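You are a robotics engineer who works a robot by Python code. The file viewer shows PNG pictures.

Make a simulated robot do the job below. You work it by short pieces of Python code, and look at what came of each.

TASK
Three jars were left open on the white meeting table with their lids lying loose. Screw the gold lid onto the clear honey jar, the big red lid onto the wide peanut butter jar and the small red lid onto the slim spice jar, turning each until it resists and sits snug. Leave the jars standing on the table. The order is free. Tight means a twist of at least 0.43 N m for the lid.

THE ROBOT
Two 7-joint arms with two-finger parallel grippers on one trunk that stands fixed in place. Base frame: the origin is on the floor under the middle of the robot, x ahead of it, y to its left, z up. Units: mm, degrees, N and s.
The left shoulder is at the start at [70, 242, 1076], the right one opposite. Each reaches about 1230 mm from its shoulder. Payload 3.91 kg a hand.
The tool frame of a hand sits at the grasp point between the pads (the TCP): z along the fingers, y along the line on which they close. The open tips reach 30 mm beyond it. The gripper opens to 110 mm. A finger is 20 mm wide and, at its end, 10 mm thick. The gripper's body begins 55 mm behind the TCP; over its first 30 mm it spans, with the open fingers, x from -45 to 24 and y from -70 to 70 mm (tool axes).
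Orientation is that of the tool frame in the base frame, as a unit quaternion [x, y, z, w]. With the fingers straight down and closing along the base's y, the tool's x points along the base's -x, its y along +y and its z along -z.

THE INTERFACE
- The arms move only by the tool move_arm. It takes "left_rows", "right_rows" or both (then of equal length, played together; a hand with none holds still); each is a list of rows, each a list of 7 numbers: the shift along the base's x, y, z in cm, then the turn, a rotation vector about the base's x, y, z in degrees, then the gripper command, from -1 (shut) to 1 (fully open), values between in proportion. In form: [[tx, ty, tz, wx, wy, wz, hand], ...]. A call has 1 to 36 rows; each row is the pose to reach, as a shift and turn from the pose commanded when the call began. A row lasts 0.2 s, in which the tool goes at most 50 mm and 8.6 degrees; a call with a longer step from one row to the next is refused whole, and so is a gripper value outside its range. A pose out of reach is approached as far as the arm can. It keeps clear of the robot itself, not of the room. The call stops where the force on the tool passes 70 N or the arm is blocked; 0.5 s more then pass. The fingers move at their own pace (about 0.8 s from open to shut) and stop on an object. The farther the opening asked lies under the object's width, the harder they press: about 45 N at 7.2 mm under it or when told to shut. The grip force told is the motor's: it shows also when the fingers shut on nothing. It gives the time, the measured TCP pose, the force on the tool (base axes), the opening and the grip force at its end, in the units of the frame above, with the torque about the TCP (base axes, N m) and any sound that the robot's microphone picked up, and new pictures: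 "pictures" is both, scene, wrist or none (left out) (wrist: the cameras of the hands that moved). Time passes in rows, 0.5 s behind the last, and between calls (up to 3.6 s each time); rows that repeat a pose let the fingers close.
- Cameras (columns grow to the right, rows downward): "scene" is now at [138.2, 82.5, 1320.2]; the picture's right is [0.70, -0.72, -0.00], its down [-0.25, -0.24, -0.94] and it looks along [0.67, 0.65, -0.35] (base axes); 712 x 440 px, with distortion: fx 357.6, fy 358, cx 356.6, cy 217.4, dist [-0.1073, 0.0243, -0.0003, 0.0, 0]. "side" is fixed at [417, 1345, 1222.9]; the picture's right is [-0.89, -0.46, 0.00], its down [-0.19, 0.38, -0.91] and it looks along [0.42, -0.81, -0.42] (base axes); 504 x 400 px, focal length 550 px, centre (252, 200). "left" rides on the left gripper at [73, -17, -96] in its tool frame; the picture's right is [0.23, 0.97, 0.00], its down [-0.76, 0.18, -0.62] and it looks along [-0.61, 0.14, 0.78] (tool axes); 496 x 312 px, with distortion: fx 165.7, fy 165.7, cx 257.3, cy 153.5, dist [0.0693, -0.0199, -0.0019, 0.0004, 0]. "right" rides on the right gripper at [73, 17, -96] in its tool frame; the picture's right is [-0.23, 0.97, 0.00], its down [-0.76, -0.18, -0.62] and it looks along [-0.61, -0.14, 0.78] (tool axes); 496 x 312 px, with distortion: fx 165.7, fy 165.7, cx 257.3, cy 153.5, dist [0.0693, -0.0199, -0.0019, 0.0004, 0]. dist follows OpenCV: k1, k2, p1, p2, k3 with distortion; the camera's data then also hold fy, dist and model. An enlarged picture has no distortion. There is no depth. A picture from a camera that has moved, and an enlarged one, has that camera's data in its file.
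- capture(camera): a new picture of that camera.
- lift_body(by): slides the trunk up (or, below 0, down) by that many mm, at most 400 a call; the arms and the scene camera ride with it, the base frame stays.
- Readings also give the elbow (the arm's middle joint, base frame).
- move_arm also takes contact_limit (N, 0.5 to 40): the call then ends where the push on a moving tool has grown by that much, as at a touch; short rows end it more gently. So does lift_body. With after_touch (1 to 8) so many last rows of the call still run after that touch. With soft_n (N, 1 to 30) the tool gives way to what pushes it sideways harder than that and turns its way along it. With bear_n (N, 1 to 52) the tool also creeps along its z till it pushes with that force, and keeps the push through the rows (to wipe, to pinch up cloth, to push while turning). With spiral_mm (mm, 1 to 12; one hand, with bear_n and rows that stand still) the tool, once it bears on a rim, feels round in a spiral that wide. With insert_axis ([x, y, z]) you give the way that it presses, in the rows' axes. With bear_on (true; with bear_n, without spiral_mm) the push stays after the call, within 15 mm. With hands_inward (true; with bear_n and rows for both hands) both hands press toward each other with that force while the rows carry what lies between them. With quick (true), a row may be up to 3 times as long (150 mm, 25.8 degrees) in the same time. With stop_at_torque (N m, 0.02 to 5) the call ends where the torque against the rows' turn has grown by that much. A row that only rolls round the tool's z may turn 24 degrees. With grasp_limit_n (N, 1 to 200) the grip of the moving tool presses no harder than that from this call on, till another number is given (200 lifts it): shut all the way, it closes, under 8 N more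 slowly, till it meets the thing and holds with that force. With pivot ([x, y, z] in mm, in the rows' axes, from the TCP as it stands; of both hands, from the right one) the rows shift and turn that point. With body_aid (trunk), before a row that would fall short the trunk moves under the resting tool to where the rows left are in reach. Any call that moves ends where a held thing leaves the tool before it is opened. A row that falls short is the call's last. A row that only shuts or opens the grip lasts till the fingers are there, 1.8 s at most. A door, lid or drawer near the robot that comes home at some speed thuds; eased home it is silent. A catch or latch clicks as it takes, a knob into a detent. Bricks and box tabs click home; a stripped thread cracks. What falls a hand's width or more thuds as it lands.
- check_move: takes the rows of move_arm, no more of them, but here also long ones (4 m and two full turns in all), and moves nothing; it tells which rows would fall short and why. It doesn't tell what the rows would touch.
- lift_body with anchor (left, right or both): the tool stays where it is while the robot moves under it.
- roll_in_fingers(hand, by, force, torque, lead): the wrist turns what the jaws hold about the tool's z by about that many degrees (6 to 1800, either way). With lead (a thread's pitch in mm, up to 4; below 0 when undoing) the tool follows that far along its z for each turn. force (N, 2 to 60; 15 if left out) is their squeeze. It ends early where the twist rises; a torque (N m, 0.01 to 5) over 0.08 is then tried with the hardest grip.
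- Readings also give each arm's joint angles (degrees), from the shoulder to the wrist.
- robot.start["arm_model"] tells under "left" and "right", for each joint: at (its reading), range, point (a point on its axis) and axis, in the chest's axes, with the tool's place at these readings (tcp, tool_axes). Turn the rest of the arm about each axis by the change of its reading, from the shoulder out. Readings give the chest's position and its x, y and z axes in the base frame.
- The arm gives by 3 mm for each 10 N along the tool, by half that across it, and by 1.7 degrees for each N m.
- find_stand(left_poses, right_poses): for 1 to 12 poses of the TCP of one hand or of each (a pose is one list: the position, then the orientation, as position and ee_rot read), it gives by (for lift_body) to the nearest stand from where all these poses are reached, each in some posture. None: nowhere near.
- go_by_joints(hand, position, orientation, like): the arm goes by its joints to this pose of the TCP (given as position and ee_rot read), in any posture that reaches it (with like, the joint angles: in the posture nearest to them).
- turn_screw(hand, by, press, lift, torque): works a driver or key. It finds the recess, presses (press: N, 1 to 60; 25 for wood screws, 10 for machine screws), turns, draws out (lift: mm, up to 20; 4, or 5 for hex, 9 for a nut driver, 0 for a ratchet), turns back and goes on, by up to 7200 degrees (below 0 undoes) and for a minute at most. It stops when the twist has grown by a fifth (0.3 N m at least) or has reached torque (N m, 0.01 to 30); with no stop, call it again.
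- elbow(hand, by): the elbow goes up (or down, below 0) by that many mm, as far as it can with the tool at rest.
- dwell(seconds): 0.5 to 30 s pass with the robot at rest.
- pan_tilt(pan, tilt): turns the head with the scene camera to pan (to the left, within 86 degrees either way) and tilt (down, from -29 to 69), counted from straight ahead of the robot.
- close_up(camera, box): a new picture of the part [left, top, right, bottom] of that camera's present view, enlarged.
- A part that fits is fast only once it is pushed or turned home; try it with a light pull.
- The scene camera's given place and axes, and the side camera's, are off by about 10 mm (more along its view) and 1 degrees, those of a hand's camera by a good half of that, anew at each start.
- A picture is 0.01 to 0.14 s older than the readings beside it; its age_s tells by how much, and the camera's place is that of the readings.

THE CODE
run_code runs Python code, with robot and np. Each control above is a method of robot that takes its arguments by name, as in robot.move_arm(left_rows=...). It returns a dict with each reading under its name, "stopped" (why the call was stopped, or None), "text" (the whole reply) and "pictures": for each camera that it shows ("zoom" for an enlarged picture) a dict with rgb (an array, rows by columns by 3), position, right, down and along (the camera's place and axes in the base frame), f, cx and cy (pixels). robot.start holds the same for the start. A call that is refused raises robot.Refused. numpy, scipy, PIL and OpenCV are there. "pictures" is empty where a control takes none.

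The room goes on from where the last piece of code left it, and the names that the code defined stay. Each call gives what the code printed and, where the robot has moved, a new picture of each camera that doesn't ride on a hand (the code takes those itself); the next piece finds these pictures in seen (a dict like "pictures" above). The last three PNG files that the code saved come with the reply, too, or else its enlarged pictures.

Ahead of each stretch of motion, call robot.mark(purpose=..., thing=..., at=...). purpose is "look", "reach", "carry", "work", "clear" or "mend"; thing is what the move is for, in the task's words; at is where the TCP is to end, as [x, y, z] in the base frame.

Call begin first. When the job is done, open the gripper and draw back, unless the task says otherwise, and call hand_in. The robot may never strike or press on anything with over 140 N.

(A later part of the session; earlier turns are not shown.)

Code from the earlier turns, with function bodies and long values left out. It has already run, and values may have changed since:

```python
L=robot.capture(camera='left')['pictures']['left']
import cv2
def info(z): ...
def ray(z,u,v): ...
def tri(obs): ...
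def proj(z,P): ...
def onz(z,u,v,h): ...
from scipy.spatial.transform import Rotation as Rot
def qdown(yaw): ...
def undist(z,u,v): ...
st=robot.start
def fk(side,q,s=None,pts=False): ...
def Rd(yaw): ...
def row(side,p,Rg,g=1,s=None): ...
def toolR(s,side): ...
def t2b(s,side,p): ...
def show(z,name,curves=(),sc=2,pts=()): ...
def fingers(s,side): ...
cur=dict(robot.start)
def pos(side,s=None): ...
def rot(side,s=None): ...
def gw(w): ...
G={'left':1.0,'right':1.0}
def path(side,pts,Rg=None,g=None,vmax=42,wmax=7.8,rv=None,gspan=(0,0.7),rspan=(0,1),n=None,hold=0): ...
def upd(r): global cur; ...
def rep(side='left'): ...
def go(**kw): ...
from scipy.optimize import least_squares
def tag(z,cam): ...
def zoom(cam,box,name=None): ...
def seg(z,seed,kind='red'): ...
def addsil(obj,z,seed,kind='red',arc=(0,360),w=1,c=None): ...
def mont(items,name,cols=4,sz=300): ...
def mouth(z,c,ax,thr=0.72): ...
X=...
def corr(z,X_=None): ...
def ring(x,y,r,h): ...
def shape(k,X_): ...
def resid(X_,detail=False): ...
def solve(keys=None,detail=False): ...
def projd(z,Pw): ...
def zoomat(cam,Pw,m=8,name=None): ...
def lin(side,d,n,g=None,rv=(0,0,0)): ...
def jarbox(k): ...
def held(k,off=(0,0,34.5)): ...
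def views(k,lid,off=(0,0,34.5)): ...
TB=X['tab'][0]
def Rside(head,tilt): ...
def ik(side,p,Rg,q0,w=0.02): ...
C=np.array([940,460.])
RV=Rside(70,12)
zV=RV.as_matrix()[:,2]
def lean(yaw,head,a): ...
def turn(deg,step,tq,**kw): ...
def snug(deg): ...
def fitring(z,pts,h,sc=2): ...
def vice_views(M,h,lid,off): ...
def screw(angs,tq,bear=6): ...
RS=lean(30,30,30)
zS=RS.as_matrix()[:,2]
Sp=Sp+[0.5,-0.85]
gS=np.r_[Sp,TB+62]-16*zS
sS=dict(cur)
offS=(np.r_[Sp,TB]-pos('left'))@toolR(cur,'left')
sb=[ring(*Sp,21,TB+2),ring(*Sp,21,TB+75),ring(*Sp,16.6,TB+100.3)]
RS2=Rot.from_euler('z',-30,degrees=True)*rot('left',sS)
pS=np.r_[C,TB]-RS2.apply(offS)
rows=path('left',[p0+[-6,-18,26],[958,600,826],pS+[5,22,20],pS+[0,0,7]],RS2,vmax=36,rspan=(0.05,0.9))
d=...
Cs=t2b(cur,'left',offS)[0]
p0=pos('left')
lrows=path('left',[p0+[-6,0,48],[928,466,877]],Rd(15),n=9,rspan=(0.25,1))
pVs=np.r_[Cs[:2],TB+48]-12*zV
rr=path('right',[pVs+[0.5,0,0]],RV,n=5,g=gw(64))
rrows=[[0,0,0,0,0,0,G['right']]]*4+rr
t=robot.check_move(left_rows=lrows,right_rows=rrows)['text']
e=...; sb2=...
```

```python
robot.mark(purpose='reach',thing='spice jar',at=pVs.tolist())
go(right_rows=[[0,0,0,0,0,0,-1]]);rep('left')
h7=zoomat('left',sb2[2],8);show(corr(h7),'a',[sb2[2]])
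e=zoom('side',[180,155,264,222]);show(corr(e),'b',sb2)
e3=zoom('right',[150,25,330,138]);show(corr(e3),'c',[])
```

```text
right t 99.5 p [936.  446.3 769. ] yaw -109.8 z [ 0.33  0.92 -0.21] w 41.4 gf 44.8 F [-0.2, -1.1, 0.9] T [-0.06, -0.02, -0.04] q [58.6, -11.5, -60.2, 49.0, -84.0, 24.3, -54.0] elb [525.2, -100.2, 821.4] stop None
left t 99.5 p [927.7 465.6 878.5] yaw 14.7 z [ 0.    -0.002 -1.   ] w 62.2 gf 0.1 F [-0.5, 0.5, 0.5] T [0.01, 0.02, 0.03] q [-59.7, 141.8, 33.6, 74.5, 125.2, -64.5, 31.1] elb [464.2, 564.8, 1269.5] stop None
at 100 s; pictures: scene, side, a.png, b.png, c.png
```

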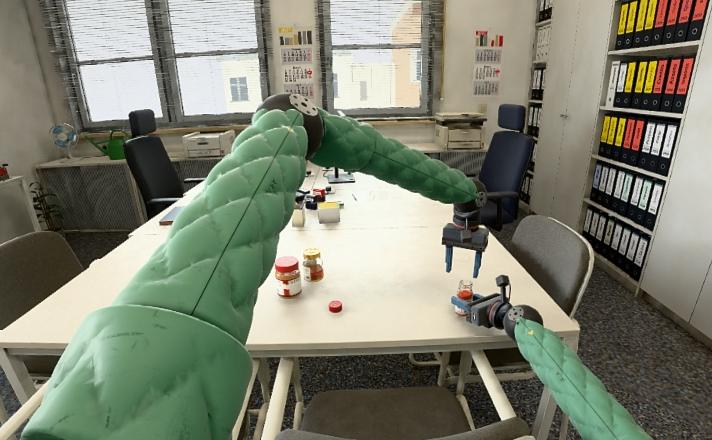

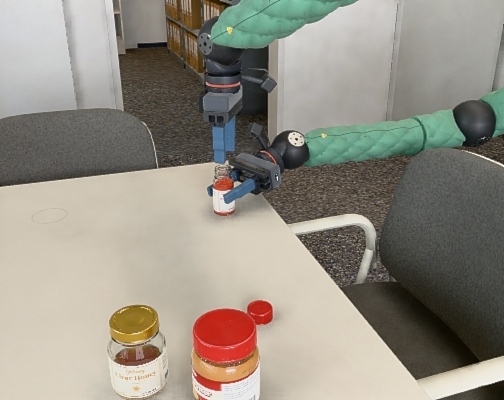

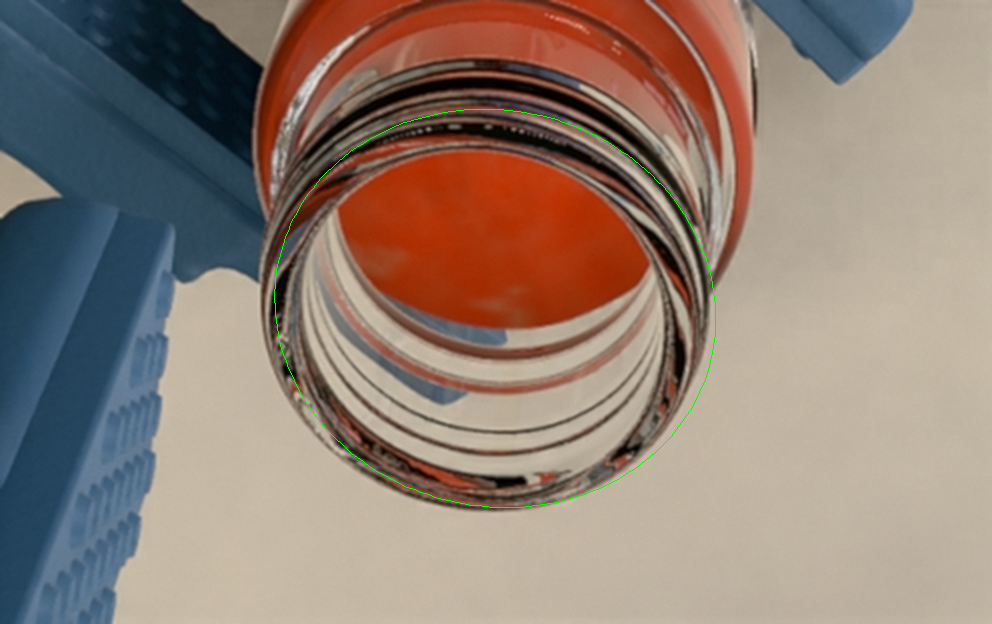

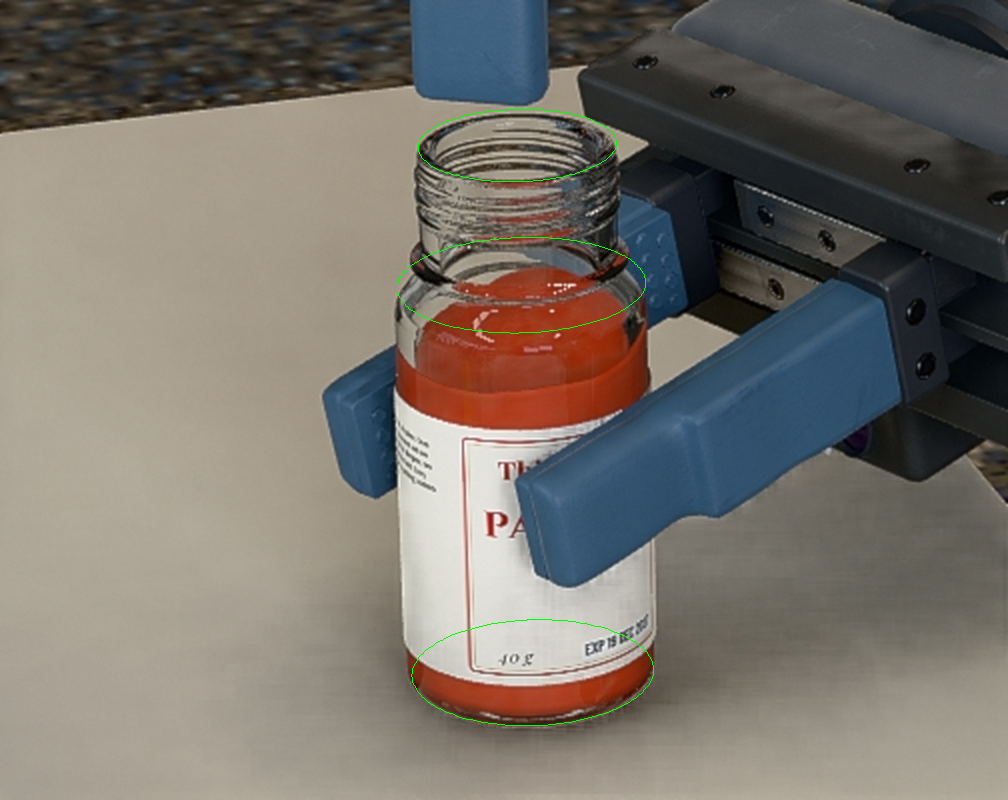

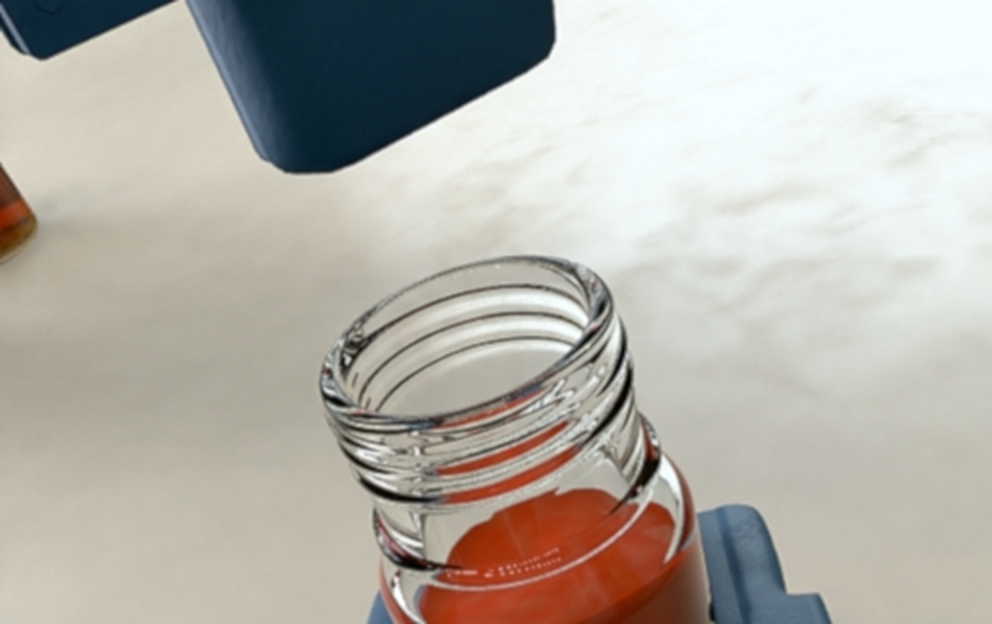

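```python
MS=fitring(h7,[(267,310),(290,395),(340,455),(410,496),(490,511),(570,500),(640,460),(690,390),(706,320),(485,118)],819.5)
Sm=X['small'][:2];tg=[*Sm,780]
rows=path('left',[[830,595,856],[Sm[0]+8,Sm[1]-10,808],tg],Rd(82),g=gw(58),wmax=8.4)
t=robot.check_move(left_rows=rows+[row('left',[*Sm,751],Rd(82),0,cur)])['text'];print(len(rows),t)
if t.startswith('every'):
    robot.mark(purpose='reach',thing='small red lid',at=[*Sm,752.5])
    go(left_rows=rows)
    h8=zoomat('left',shape('small',X),14);show(corr(h8),'a',[shape('small',X)]+fingers(cur,'left'))
    X['small2']=X['small'].copy();addsil('small2',h8,(248,170));solve(['small2'])
    e=zoom('side',[215,260,305,335]);show(corr(e),'b',[shape('small',X)]+fingers(cur,'left'))
```

```text
[940.48 457.45  16.5 ] 0.16
13 every row is in reach
left t 102.5 p [713.3 745.2 777.4] yaw 81.8 z [ 0.  0. -1.] w 59.1 gf 0.0 F [0.4, 0.4, -0.6] T [-0.01, 0.0, -0.03] q [-43.2, 120.8, 6.4, 86.1, 120.2, -53.8, 81.9] elb [289.3, 703.3, 1255.7] stop None
small2 [714.2  742.4   19.26  18.  ] +- [0.25 0.77 0.54 2.19]
at 103 s; pictures: scene, side, a.png, b.png
```

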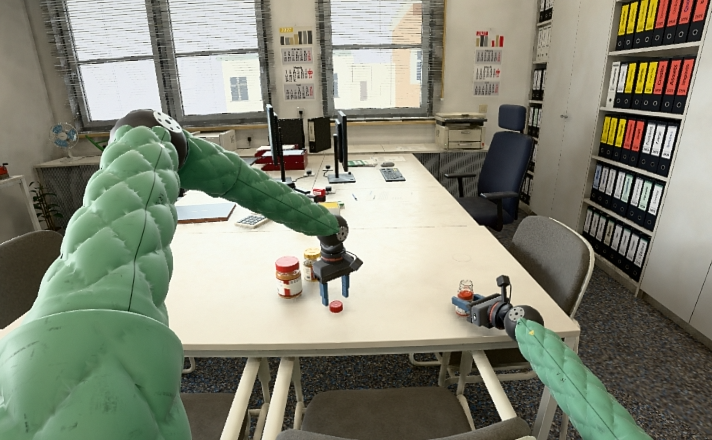

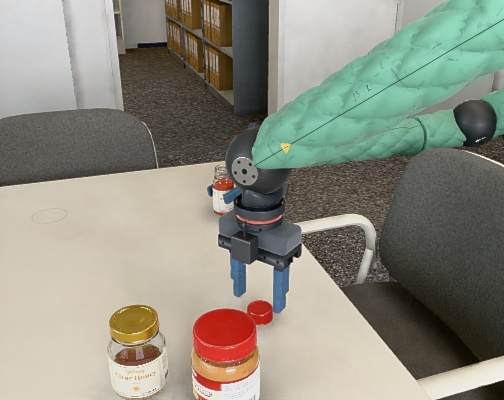

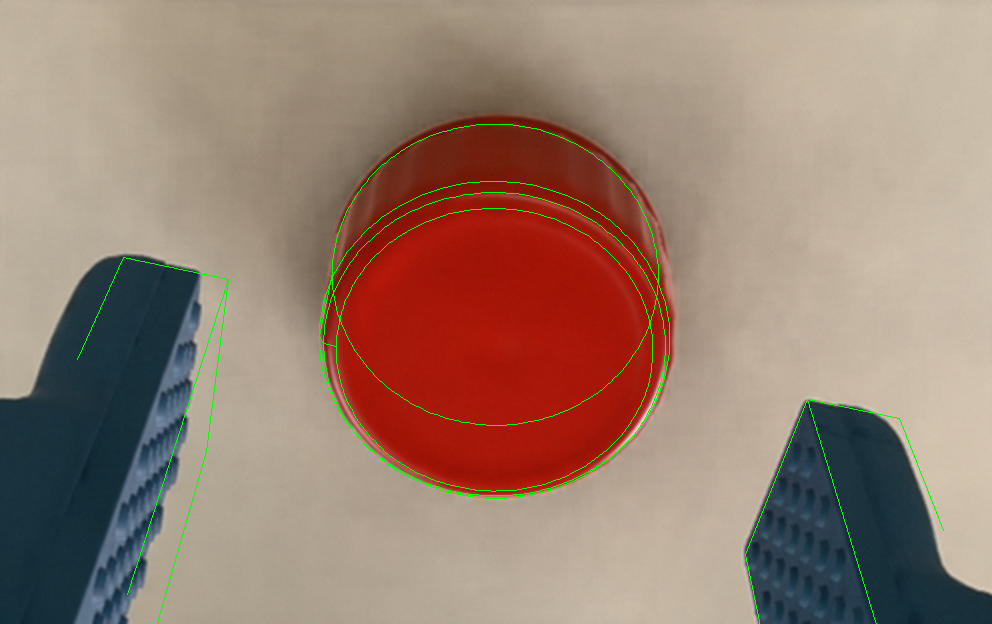

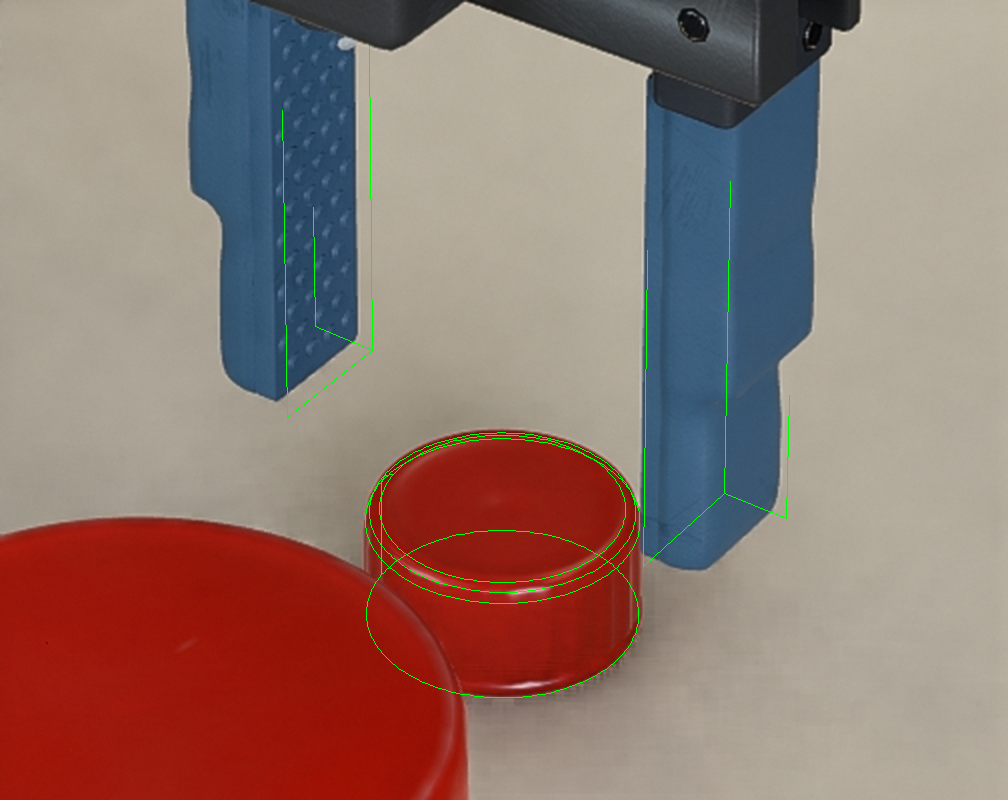

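```python
tg=np.array([714.2,742.6,752.3])
go(left_rows=path('left',[tg+[0,0,0.3]],Rd(82),vmax=12))
d=tg-pos('left');print(d)
assert np.linalg.norm(d)<4.5
d=0.7*d*(np.linalg.norm(d)>0.7)
go(left_rows=lin('left',d,1,g=gw(47))+lin('left',d,1,g=-1))
offM=(np.r_[714.2,742.6,TB]-pos('left'))@toolR(cur,'left');print(offM)
h9=zoomat('left',shape('small2',X),14)
assert 35<cur['left_width']<42 and abs(offM[0])<2
p0=pos('left');tg=[MS[0],MS[1],864]
rows=path('left',[p0+[10,-14,55],[840,585,868],[MS[0]-10,MS[1]+12,878],tg],Rd(143),rspan=(0.05,0.95))
t=robot.check_move(left_rows=rows+[row('left',[MS[0],MS[1],832],Rd(143),-1,cur)])['text'];print(len(rows),t)
if t.startswith('every'):
    robot.mark(purpose='carry',thing='small red lid',at=[MS[0],MS[1],842])
    go(left_rows=rows);rep('right')
    V=vice_views(MS,819.5,'small2',(0,0,33))
```

```text
left t 103.6 p [714.5 738.9 754. ] yaw 82.1 z [-0.003 -0.003 -1.   ] w 59.1 gf 0.1 F [1.2, 0.5, -0.6] T [0.01, 0.02, -0.01] q [-46.2, 121.0, 7.4, 85.8, 120.1, -51.8, 82.7] elb [299.5, 701.5, 1248.2] stop None
[-0.3  3.7 -1.7]
left t 104.7 p [715.  743.1 753.4] yaw 82.3 z [ 0.002  0.001 -1.   ] w 37.7 gf 44.9 F [0.8, -0.7, 1.6] T [-0.02, 0.03, 0.0] q [-46.3, 120.9, 7.5, 85.6, 120.0, -51.7, 82.5] elb [297.1, 704.3, 1247.2] stop None
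[ 0.65411076  0.77065721 34.11795653]
14 every row is in reach
left t 108.6 p [941.6 457.7 863.5] yaw 142.9 z [-0.006 -0.004 -1.   ] w 37.7 gf 44.6 F [0.0, 0.1, 0.4] T [0.02, 0.02, 0.02] q [-59.8, 146.1, 27.9, 71.9, 132.3, -61.6, 155.7] elb [484.9, 530.0, 1279.2] stop None
right t 108.6 p [936.1 446.5 769. ] yaw -109.8 z [ 0.331  0.92  -0.211] w 41.4 gf 45.0 F [0.5, -1.5, 1.4] T [0.0, -0.05, -0.01] q [58.7, -11.5, -60.3, 48.9, -84.1, 24.2, -54.0] elb [527.6, -99.7, 820.2] stop None
at 109 s; pictures: scene, side, a.png, b.png, c.png
```

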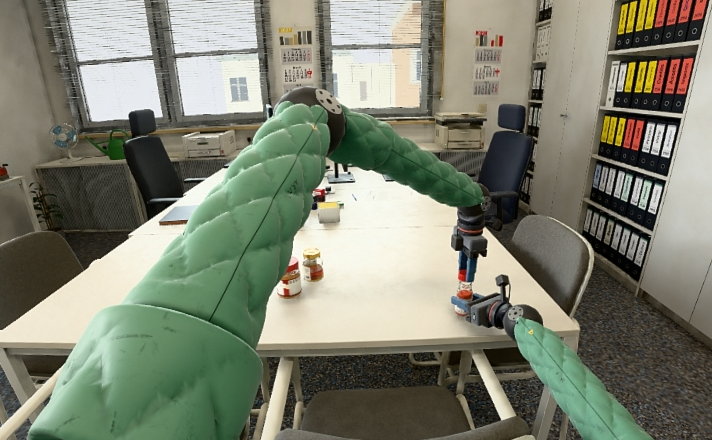

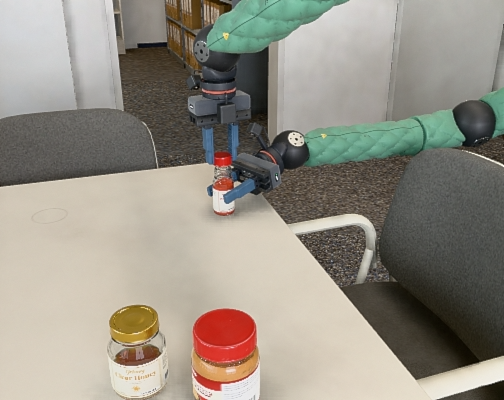

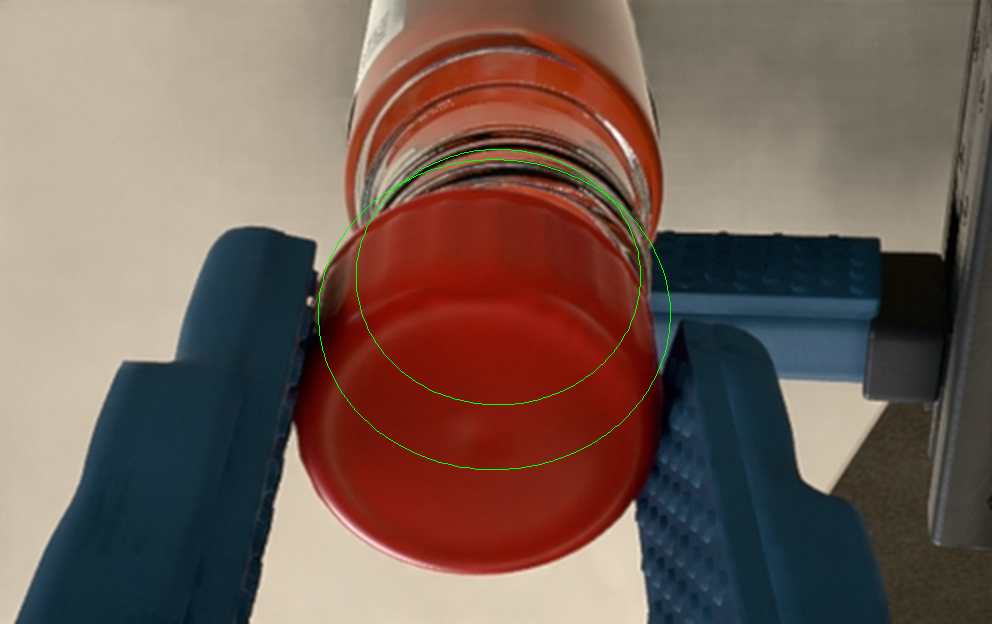

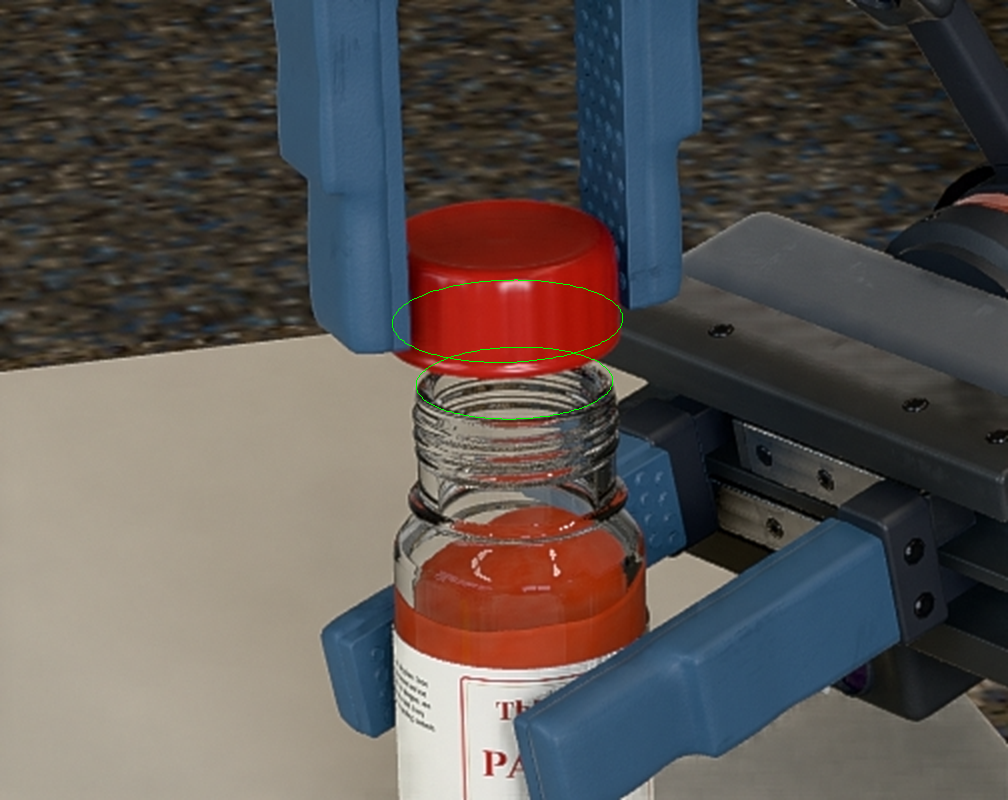

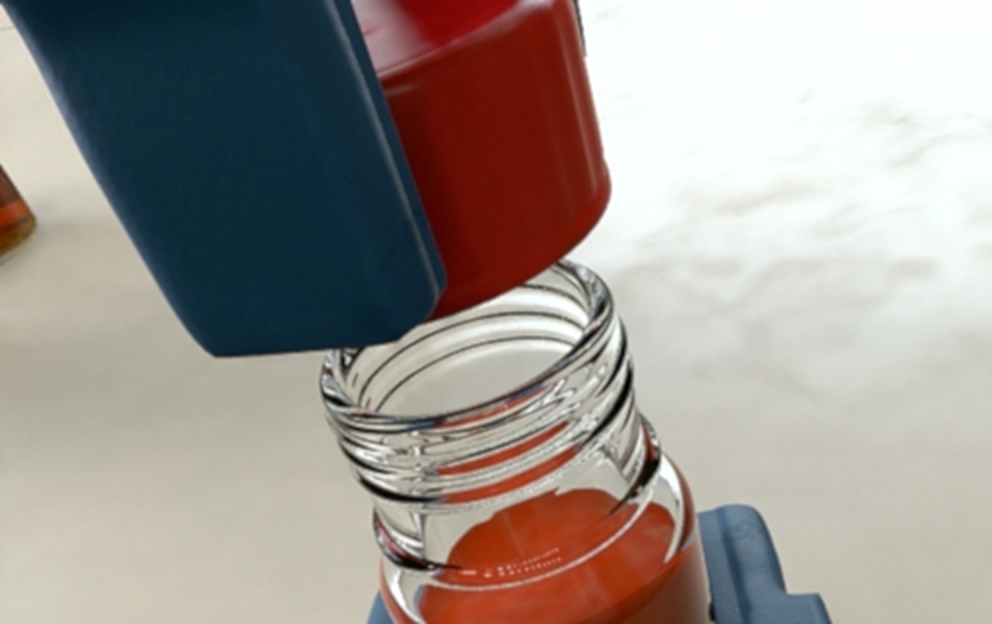

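```python
def lidpts(v,s):
    r_,h=19.2,18.0
    Q=np.vstack([ring(0,0,r_,0),ring(0,0,r_,-(h-2)),ring(0,0,r_-.6,-(h-.6)),ring(0,0,r_-2,-h)])
    return t2b(s,'left',Rot.from_euler('y',v[3],degrees=True).apply(Q)+v[:3])
def sup(z,seed,angs):
    c=seg(z,seed);a=np.radians(angs);n=np.c_[np.cos(a),np.sin(a)];return n,(c@n.T).max(0)
# hand picture: lower outline by colour, upper (skirt) outline by hand-picked points
hp=np.array([(296,420),(305,470),(345,525),(410,562),(478,574),(550,562),(610,528),(648,475),(662,410),(490,188),(410,202),(570,205),(350,245),(620,250)])/2
def dist_out(uv,pts):
    hull=cv2.convexHull(uv.astype(np.float32))[:,0,:].astype(float);e=np.roll(hull,-1,0)-hull;n=np.c_[e[:,1],-e[:,0]];n/=np.linalg.norm(n,axis=1)[:,None]
    if ((hull-hull.mean(0))*n).sum()<0:n=-n
    return ((pts@n.T)-(uv@n.T).max(0)).max(1)
for fixz in (33.3,34.1):
    f=lambda v: np.r_[dist_out(proj(corr(V[0]),lidpts(v,cur)),hp)*0.22,(v[2]-fixz)*3,v[3]*0.1]
    s=least_squares(f,[-3,-0.5,34,0],diff_step=1e-3);print(s.x.round(2),np.abs(s.fun).max().round(2))
LV=s.x
show(corr(V[0]),'a',[lidpts(LV,cur),ring(*MS[:2],MS[2],819.5),ring(*MS[:2],21,TB+75)]);show(corr(V[1]),'b',[lidpts(LV,cur)]);show(corr(h9),'c',[shape('small2',X)])
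print(t2b(cur,'left',LV[:3]))
```

```text
[-2.78 -0.79 33.36  3.39] 0.64
[-3.42 -0.73 34.14  1.65] 0.52
[[939.11475428 460.19445605 829.36241139]]
at 109 s; pictures: a.png, b.png, c.png
```

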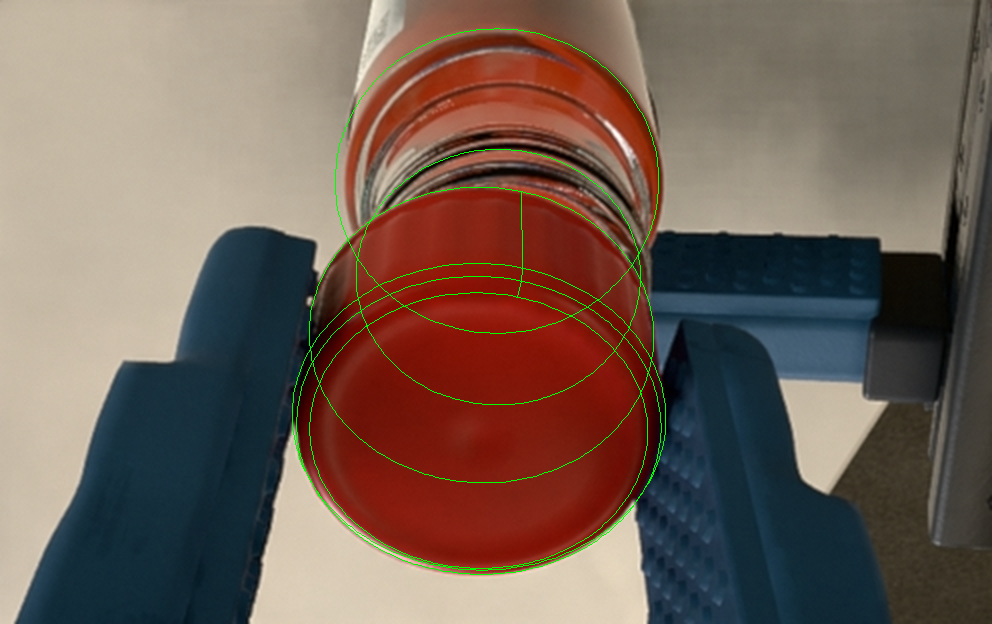

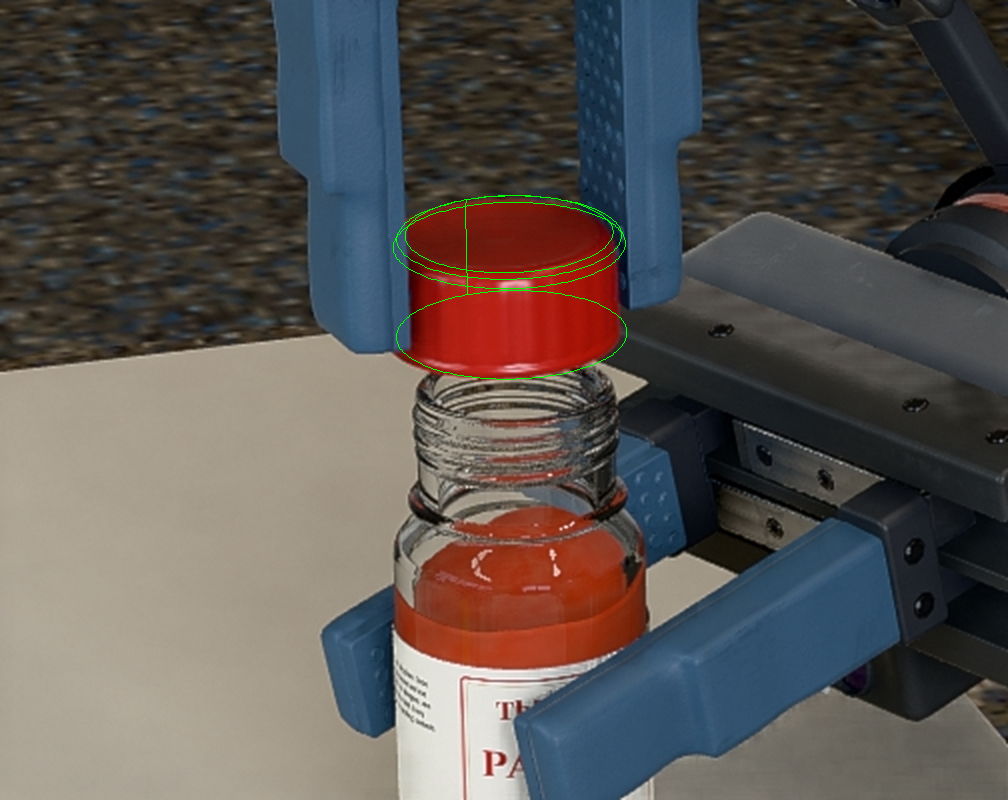

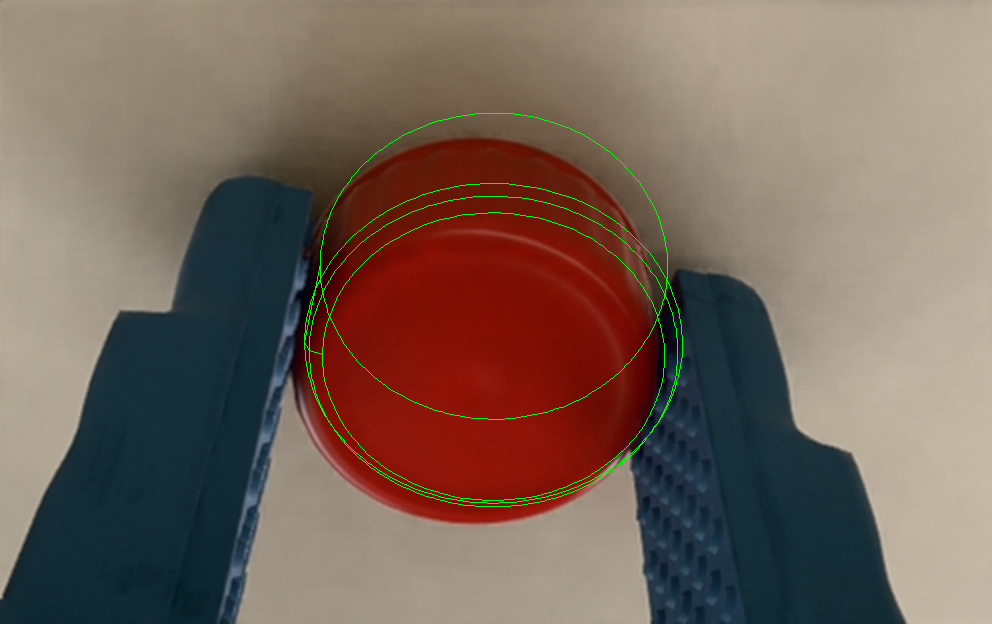

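```python
go(left_rows=lin('left',[-0.4,-2.4,-7],2))
V=vice_views(MS,819.5,'small2',(-3,-.7,33.8))
```

```text
left t 109.4 p [941.7 456.6 855.1] yaw 142.9 z [-0.006 -0.006 -1.   ] w 37.7 gf 44.8 F [-1.2, 0.1, -0.1] T [-0.01, -0.02, -0.01] q [-60.3, 146.3, 28.0, 71.9, 132.2, -61.1, 155.9] elb [484.6, 528.1, 1278.0] stop None
at 109 s; pictures: scene, side, a.png, b.png, c.png
```

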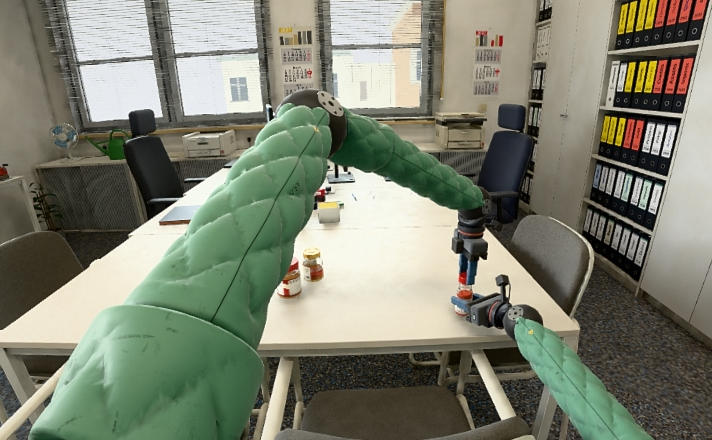

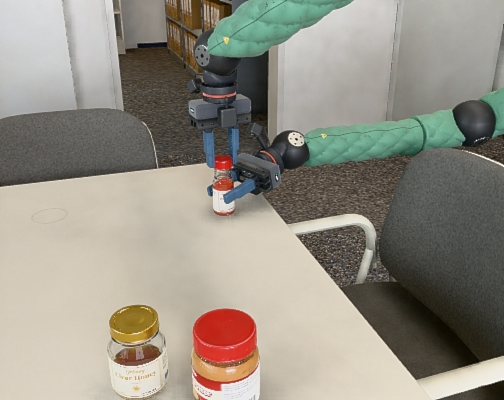

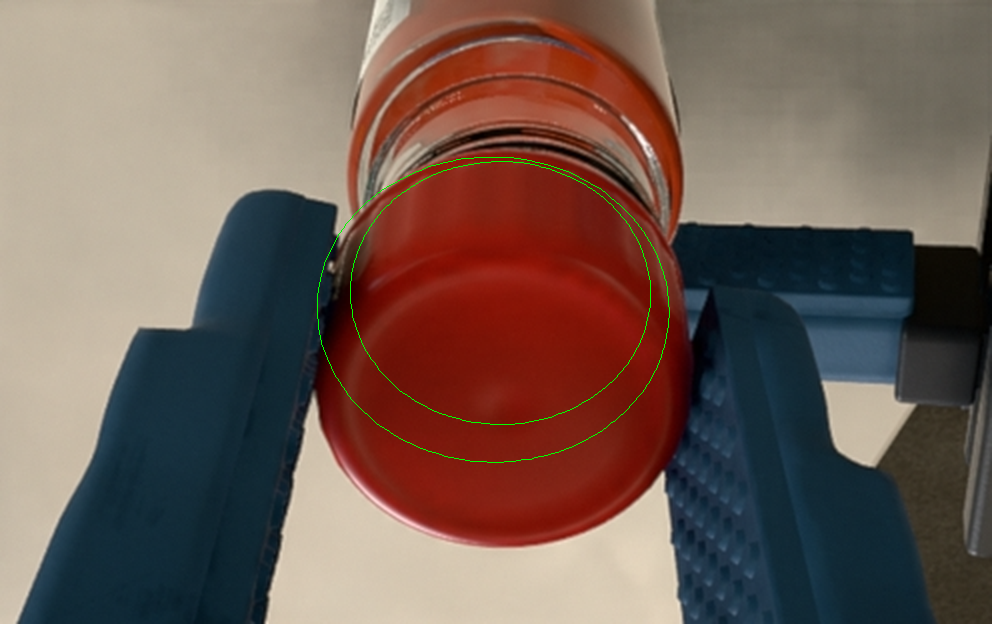

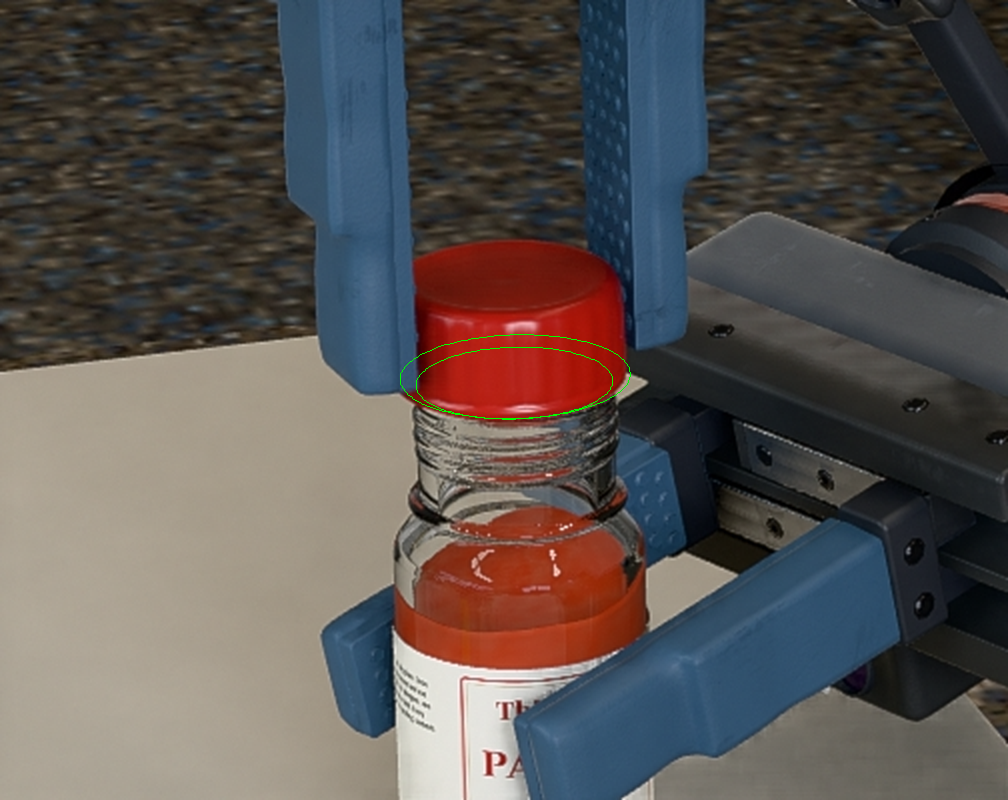

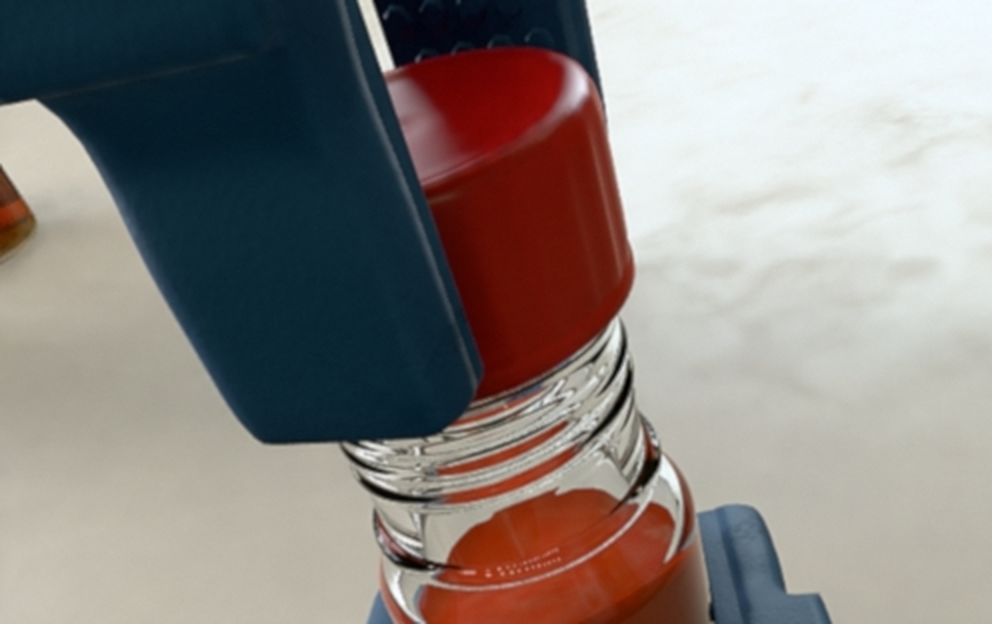

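```python
def camB(z): return np.c_[z['right'],z['down'],z['along']]
Rtc=toolR(st,'left').T@camB(L);ptc=(L['position']-np.array(st['left_position']))@toolR(st,'left');print(ptc)
def tool_from(z):
    Rt=Rot.from_matrix(camB(z)@Rtc.T);return {'left_position':z['position']-Rt.apply(ptc),'left_ee_rot':Rt.as_quat(),'left_width':cur['left_width']}
print(tool_from(V[0])['left_position'],pos('left'),tool_from(h9)['left_position'])
hp2=np.array([(316,390),(326,440),(366,497),(430,535),(500,547),(572,535),(635,500),(675,445),(692,370),(512,150),(430,166),(590,168),(370,208),(645,212)])/2
hp9=np.array([(294,380),(305,425),(345,478),(410,513),(475,524),(545,512),(605,480),(483,138),(400,157),(560,154),(345,198),(615,200)])/2
for z,h_ in ((V[0],hp2),(h9,hp9)):
    f=lambda v: np.r_[dist_out(proj(corr(z),lidpts(v,tool_from(z))),h_)*0.22,(v[2]-33.8)*3,v[3]*0.3]
    s=least_squares(f,[-3,-0.5,34,0],diff_step=1e-3);print(s.x.round(2),np.abs(s.fun).max().round(2))
robot.mark(purpose='work',thing='small red lid',at=[941.7,456.3,839])
r=go(left_rows=lin('left',[0,-0.4,0],1)*6,bear_n=7);rep('right')
V=vice_views(MS,819.5,'small2',(-2.5,0,33.8))
```

```text
[ 73.62774632 -16.85928522 -96.78703154]
[940.85798455 456.66479094 855.25487834] [941.7 456.6 855.1] [715.69312003 744.17882642 752.84708762]
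[-1.17 -0.16 33.84 -0.04] 0.52
[-1.130e+00  2.300e-01  3.381e+01 -1.000e-02] 0.29
left t 110.9 p [940.3 456.3 842.4] yaw 142.8 z [-0.003 -0.008 -1.   ] w 37.7 gf 44.7 F [-1.7, -2.1, 7.1] T [-0.05, 0.01, 0.01] q [-61.2, 146.3, 28.0, 71.9, 132.0, -60.0, 156.0] elb [488.2, 530.4, 1268.1] stop None
right t 110.9 p [936.  446.7 769. ] yaw -109.9 z [ 0.332  0.92  -0.209] w 41.4 gf 45.2 F [2.4, 1.3, 0.0] T [-0.05, 0.06, -0.05] q [58.6, -11.7, -60.1, 48.7, -83.9, 24.3, -54.4] elb [525.8, -100.0, 822.6] stop None
at 111 s; pictures: scene, side, a.png, b.png, c.png
```

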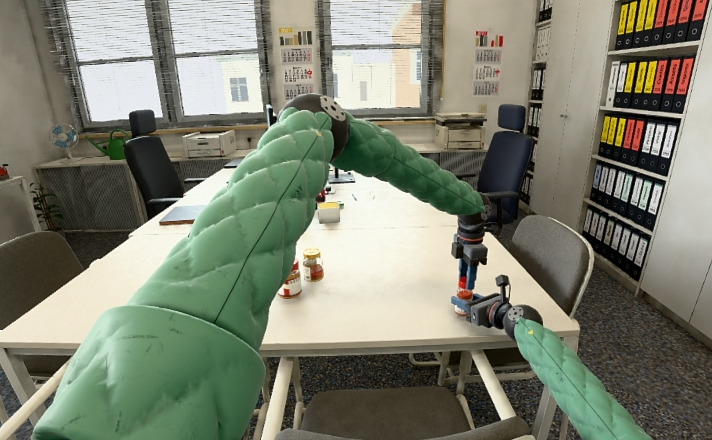

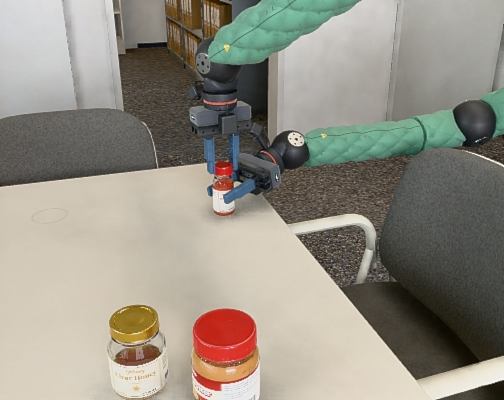

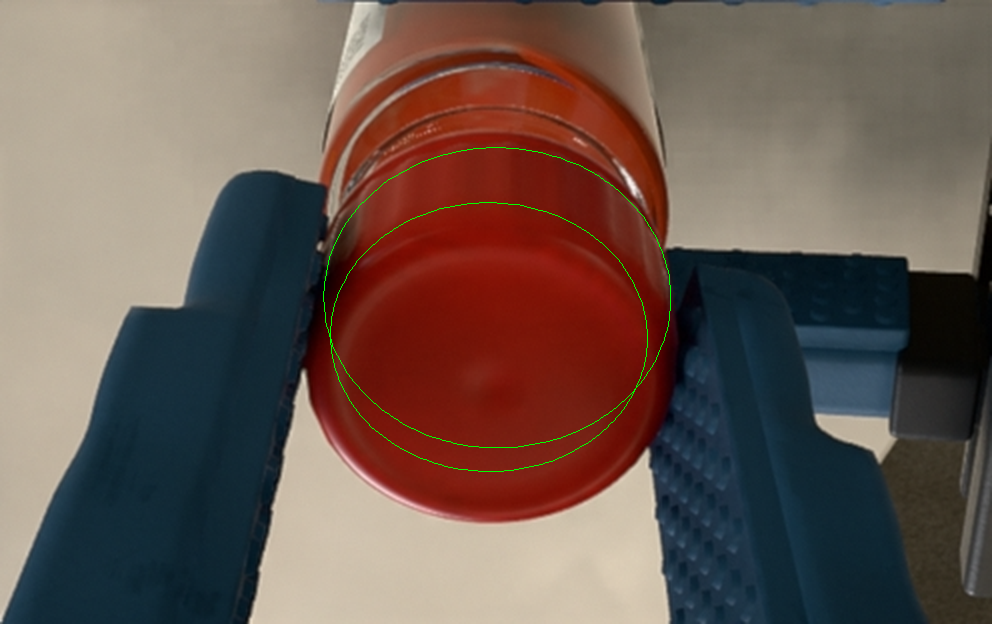

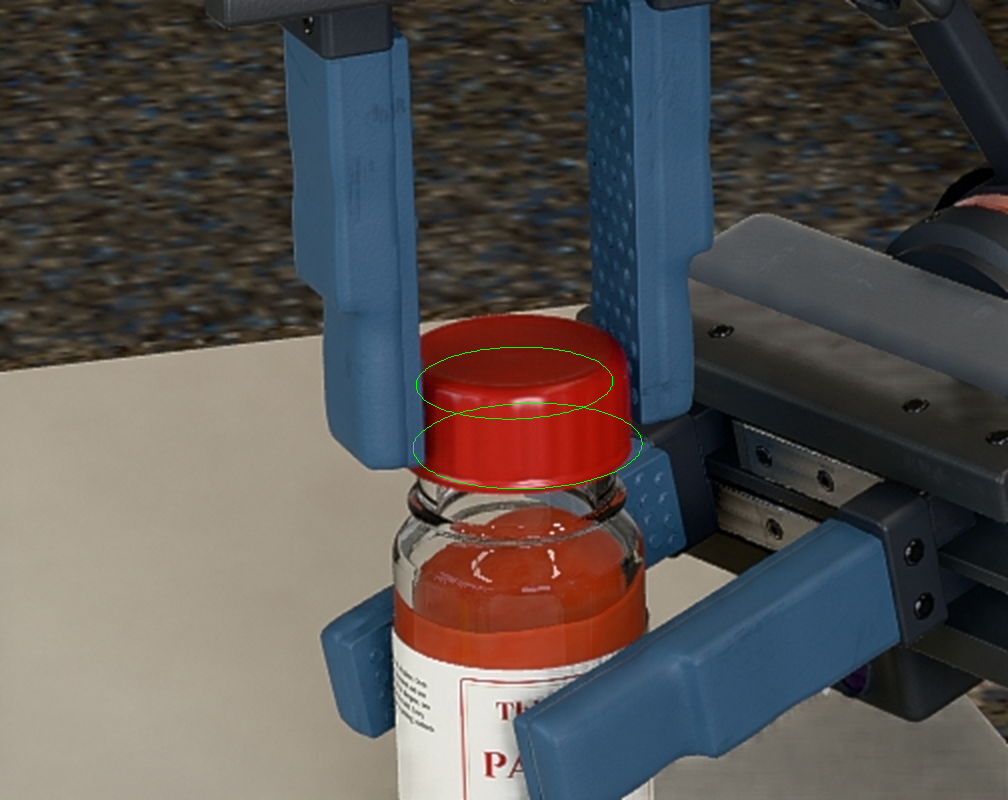

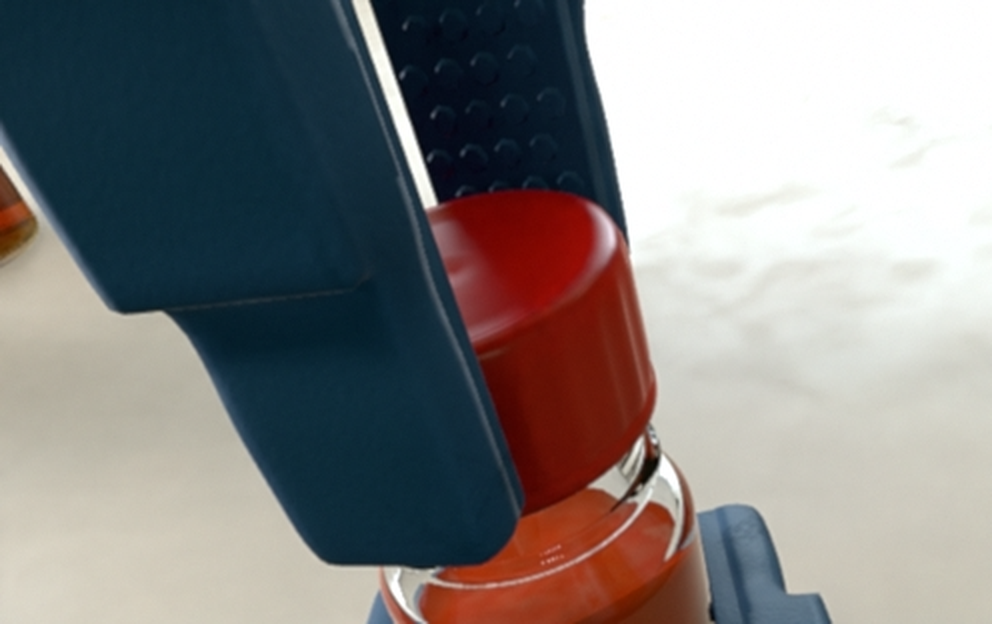

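```python
angs=np.cumsum([8]+[16]*13+[12,8]+[4.1]*20);print(len(angs),angs[-1])
r=screw(angs,0.55)
V=vice_views(MS,819.5,'small2',(-1.5,0,33.8))
```

```text
36 318.00000000000034
left t 117.4 p [941.3 457.  839.3] yaw -128.6 z [ 0.002 -0.004 -1.   ] w 37.7 gf 45.2 F [-0.1, 0.1, 0.8] T [0.02, 0.02, 0.0] q [-65.5, 141.1, 39.5, 72.1, 120.8, -65.0, -110.6] elb [477.4, 563.2, 1230.3] stop stopped in row 27 (left hand): the torque grew by the amount asked; the commanded pose is now the measured one
right t 117.4 p [936.3 446.  768.8] yaw -110.9 z [ 0.348  0.914 -0.207] w 41.5 gf 44.8 F [2.4, -1.1, 1.5] T [-0.04, -0.11, 0.01] q [58.8, -11.1, -61.3, 49.7, -85.4, 22.5, -51.8] elb [524.7, -104.6, 817.9] stop stopped in row 27 (left hand): the torque grew by the amount asked; the commanded pose is now the measured one
["left joints allow a turn about the tool's z of: [60.0, -280.0]", 'stopped in row 27 (left hand): the torque grew by the amount asked; the commanded pose is now the measured one']
at 117 s; pictures: scene, side, a.png, b.png, c.png
```

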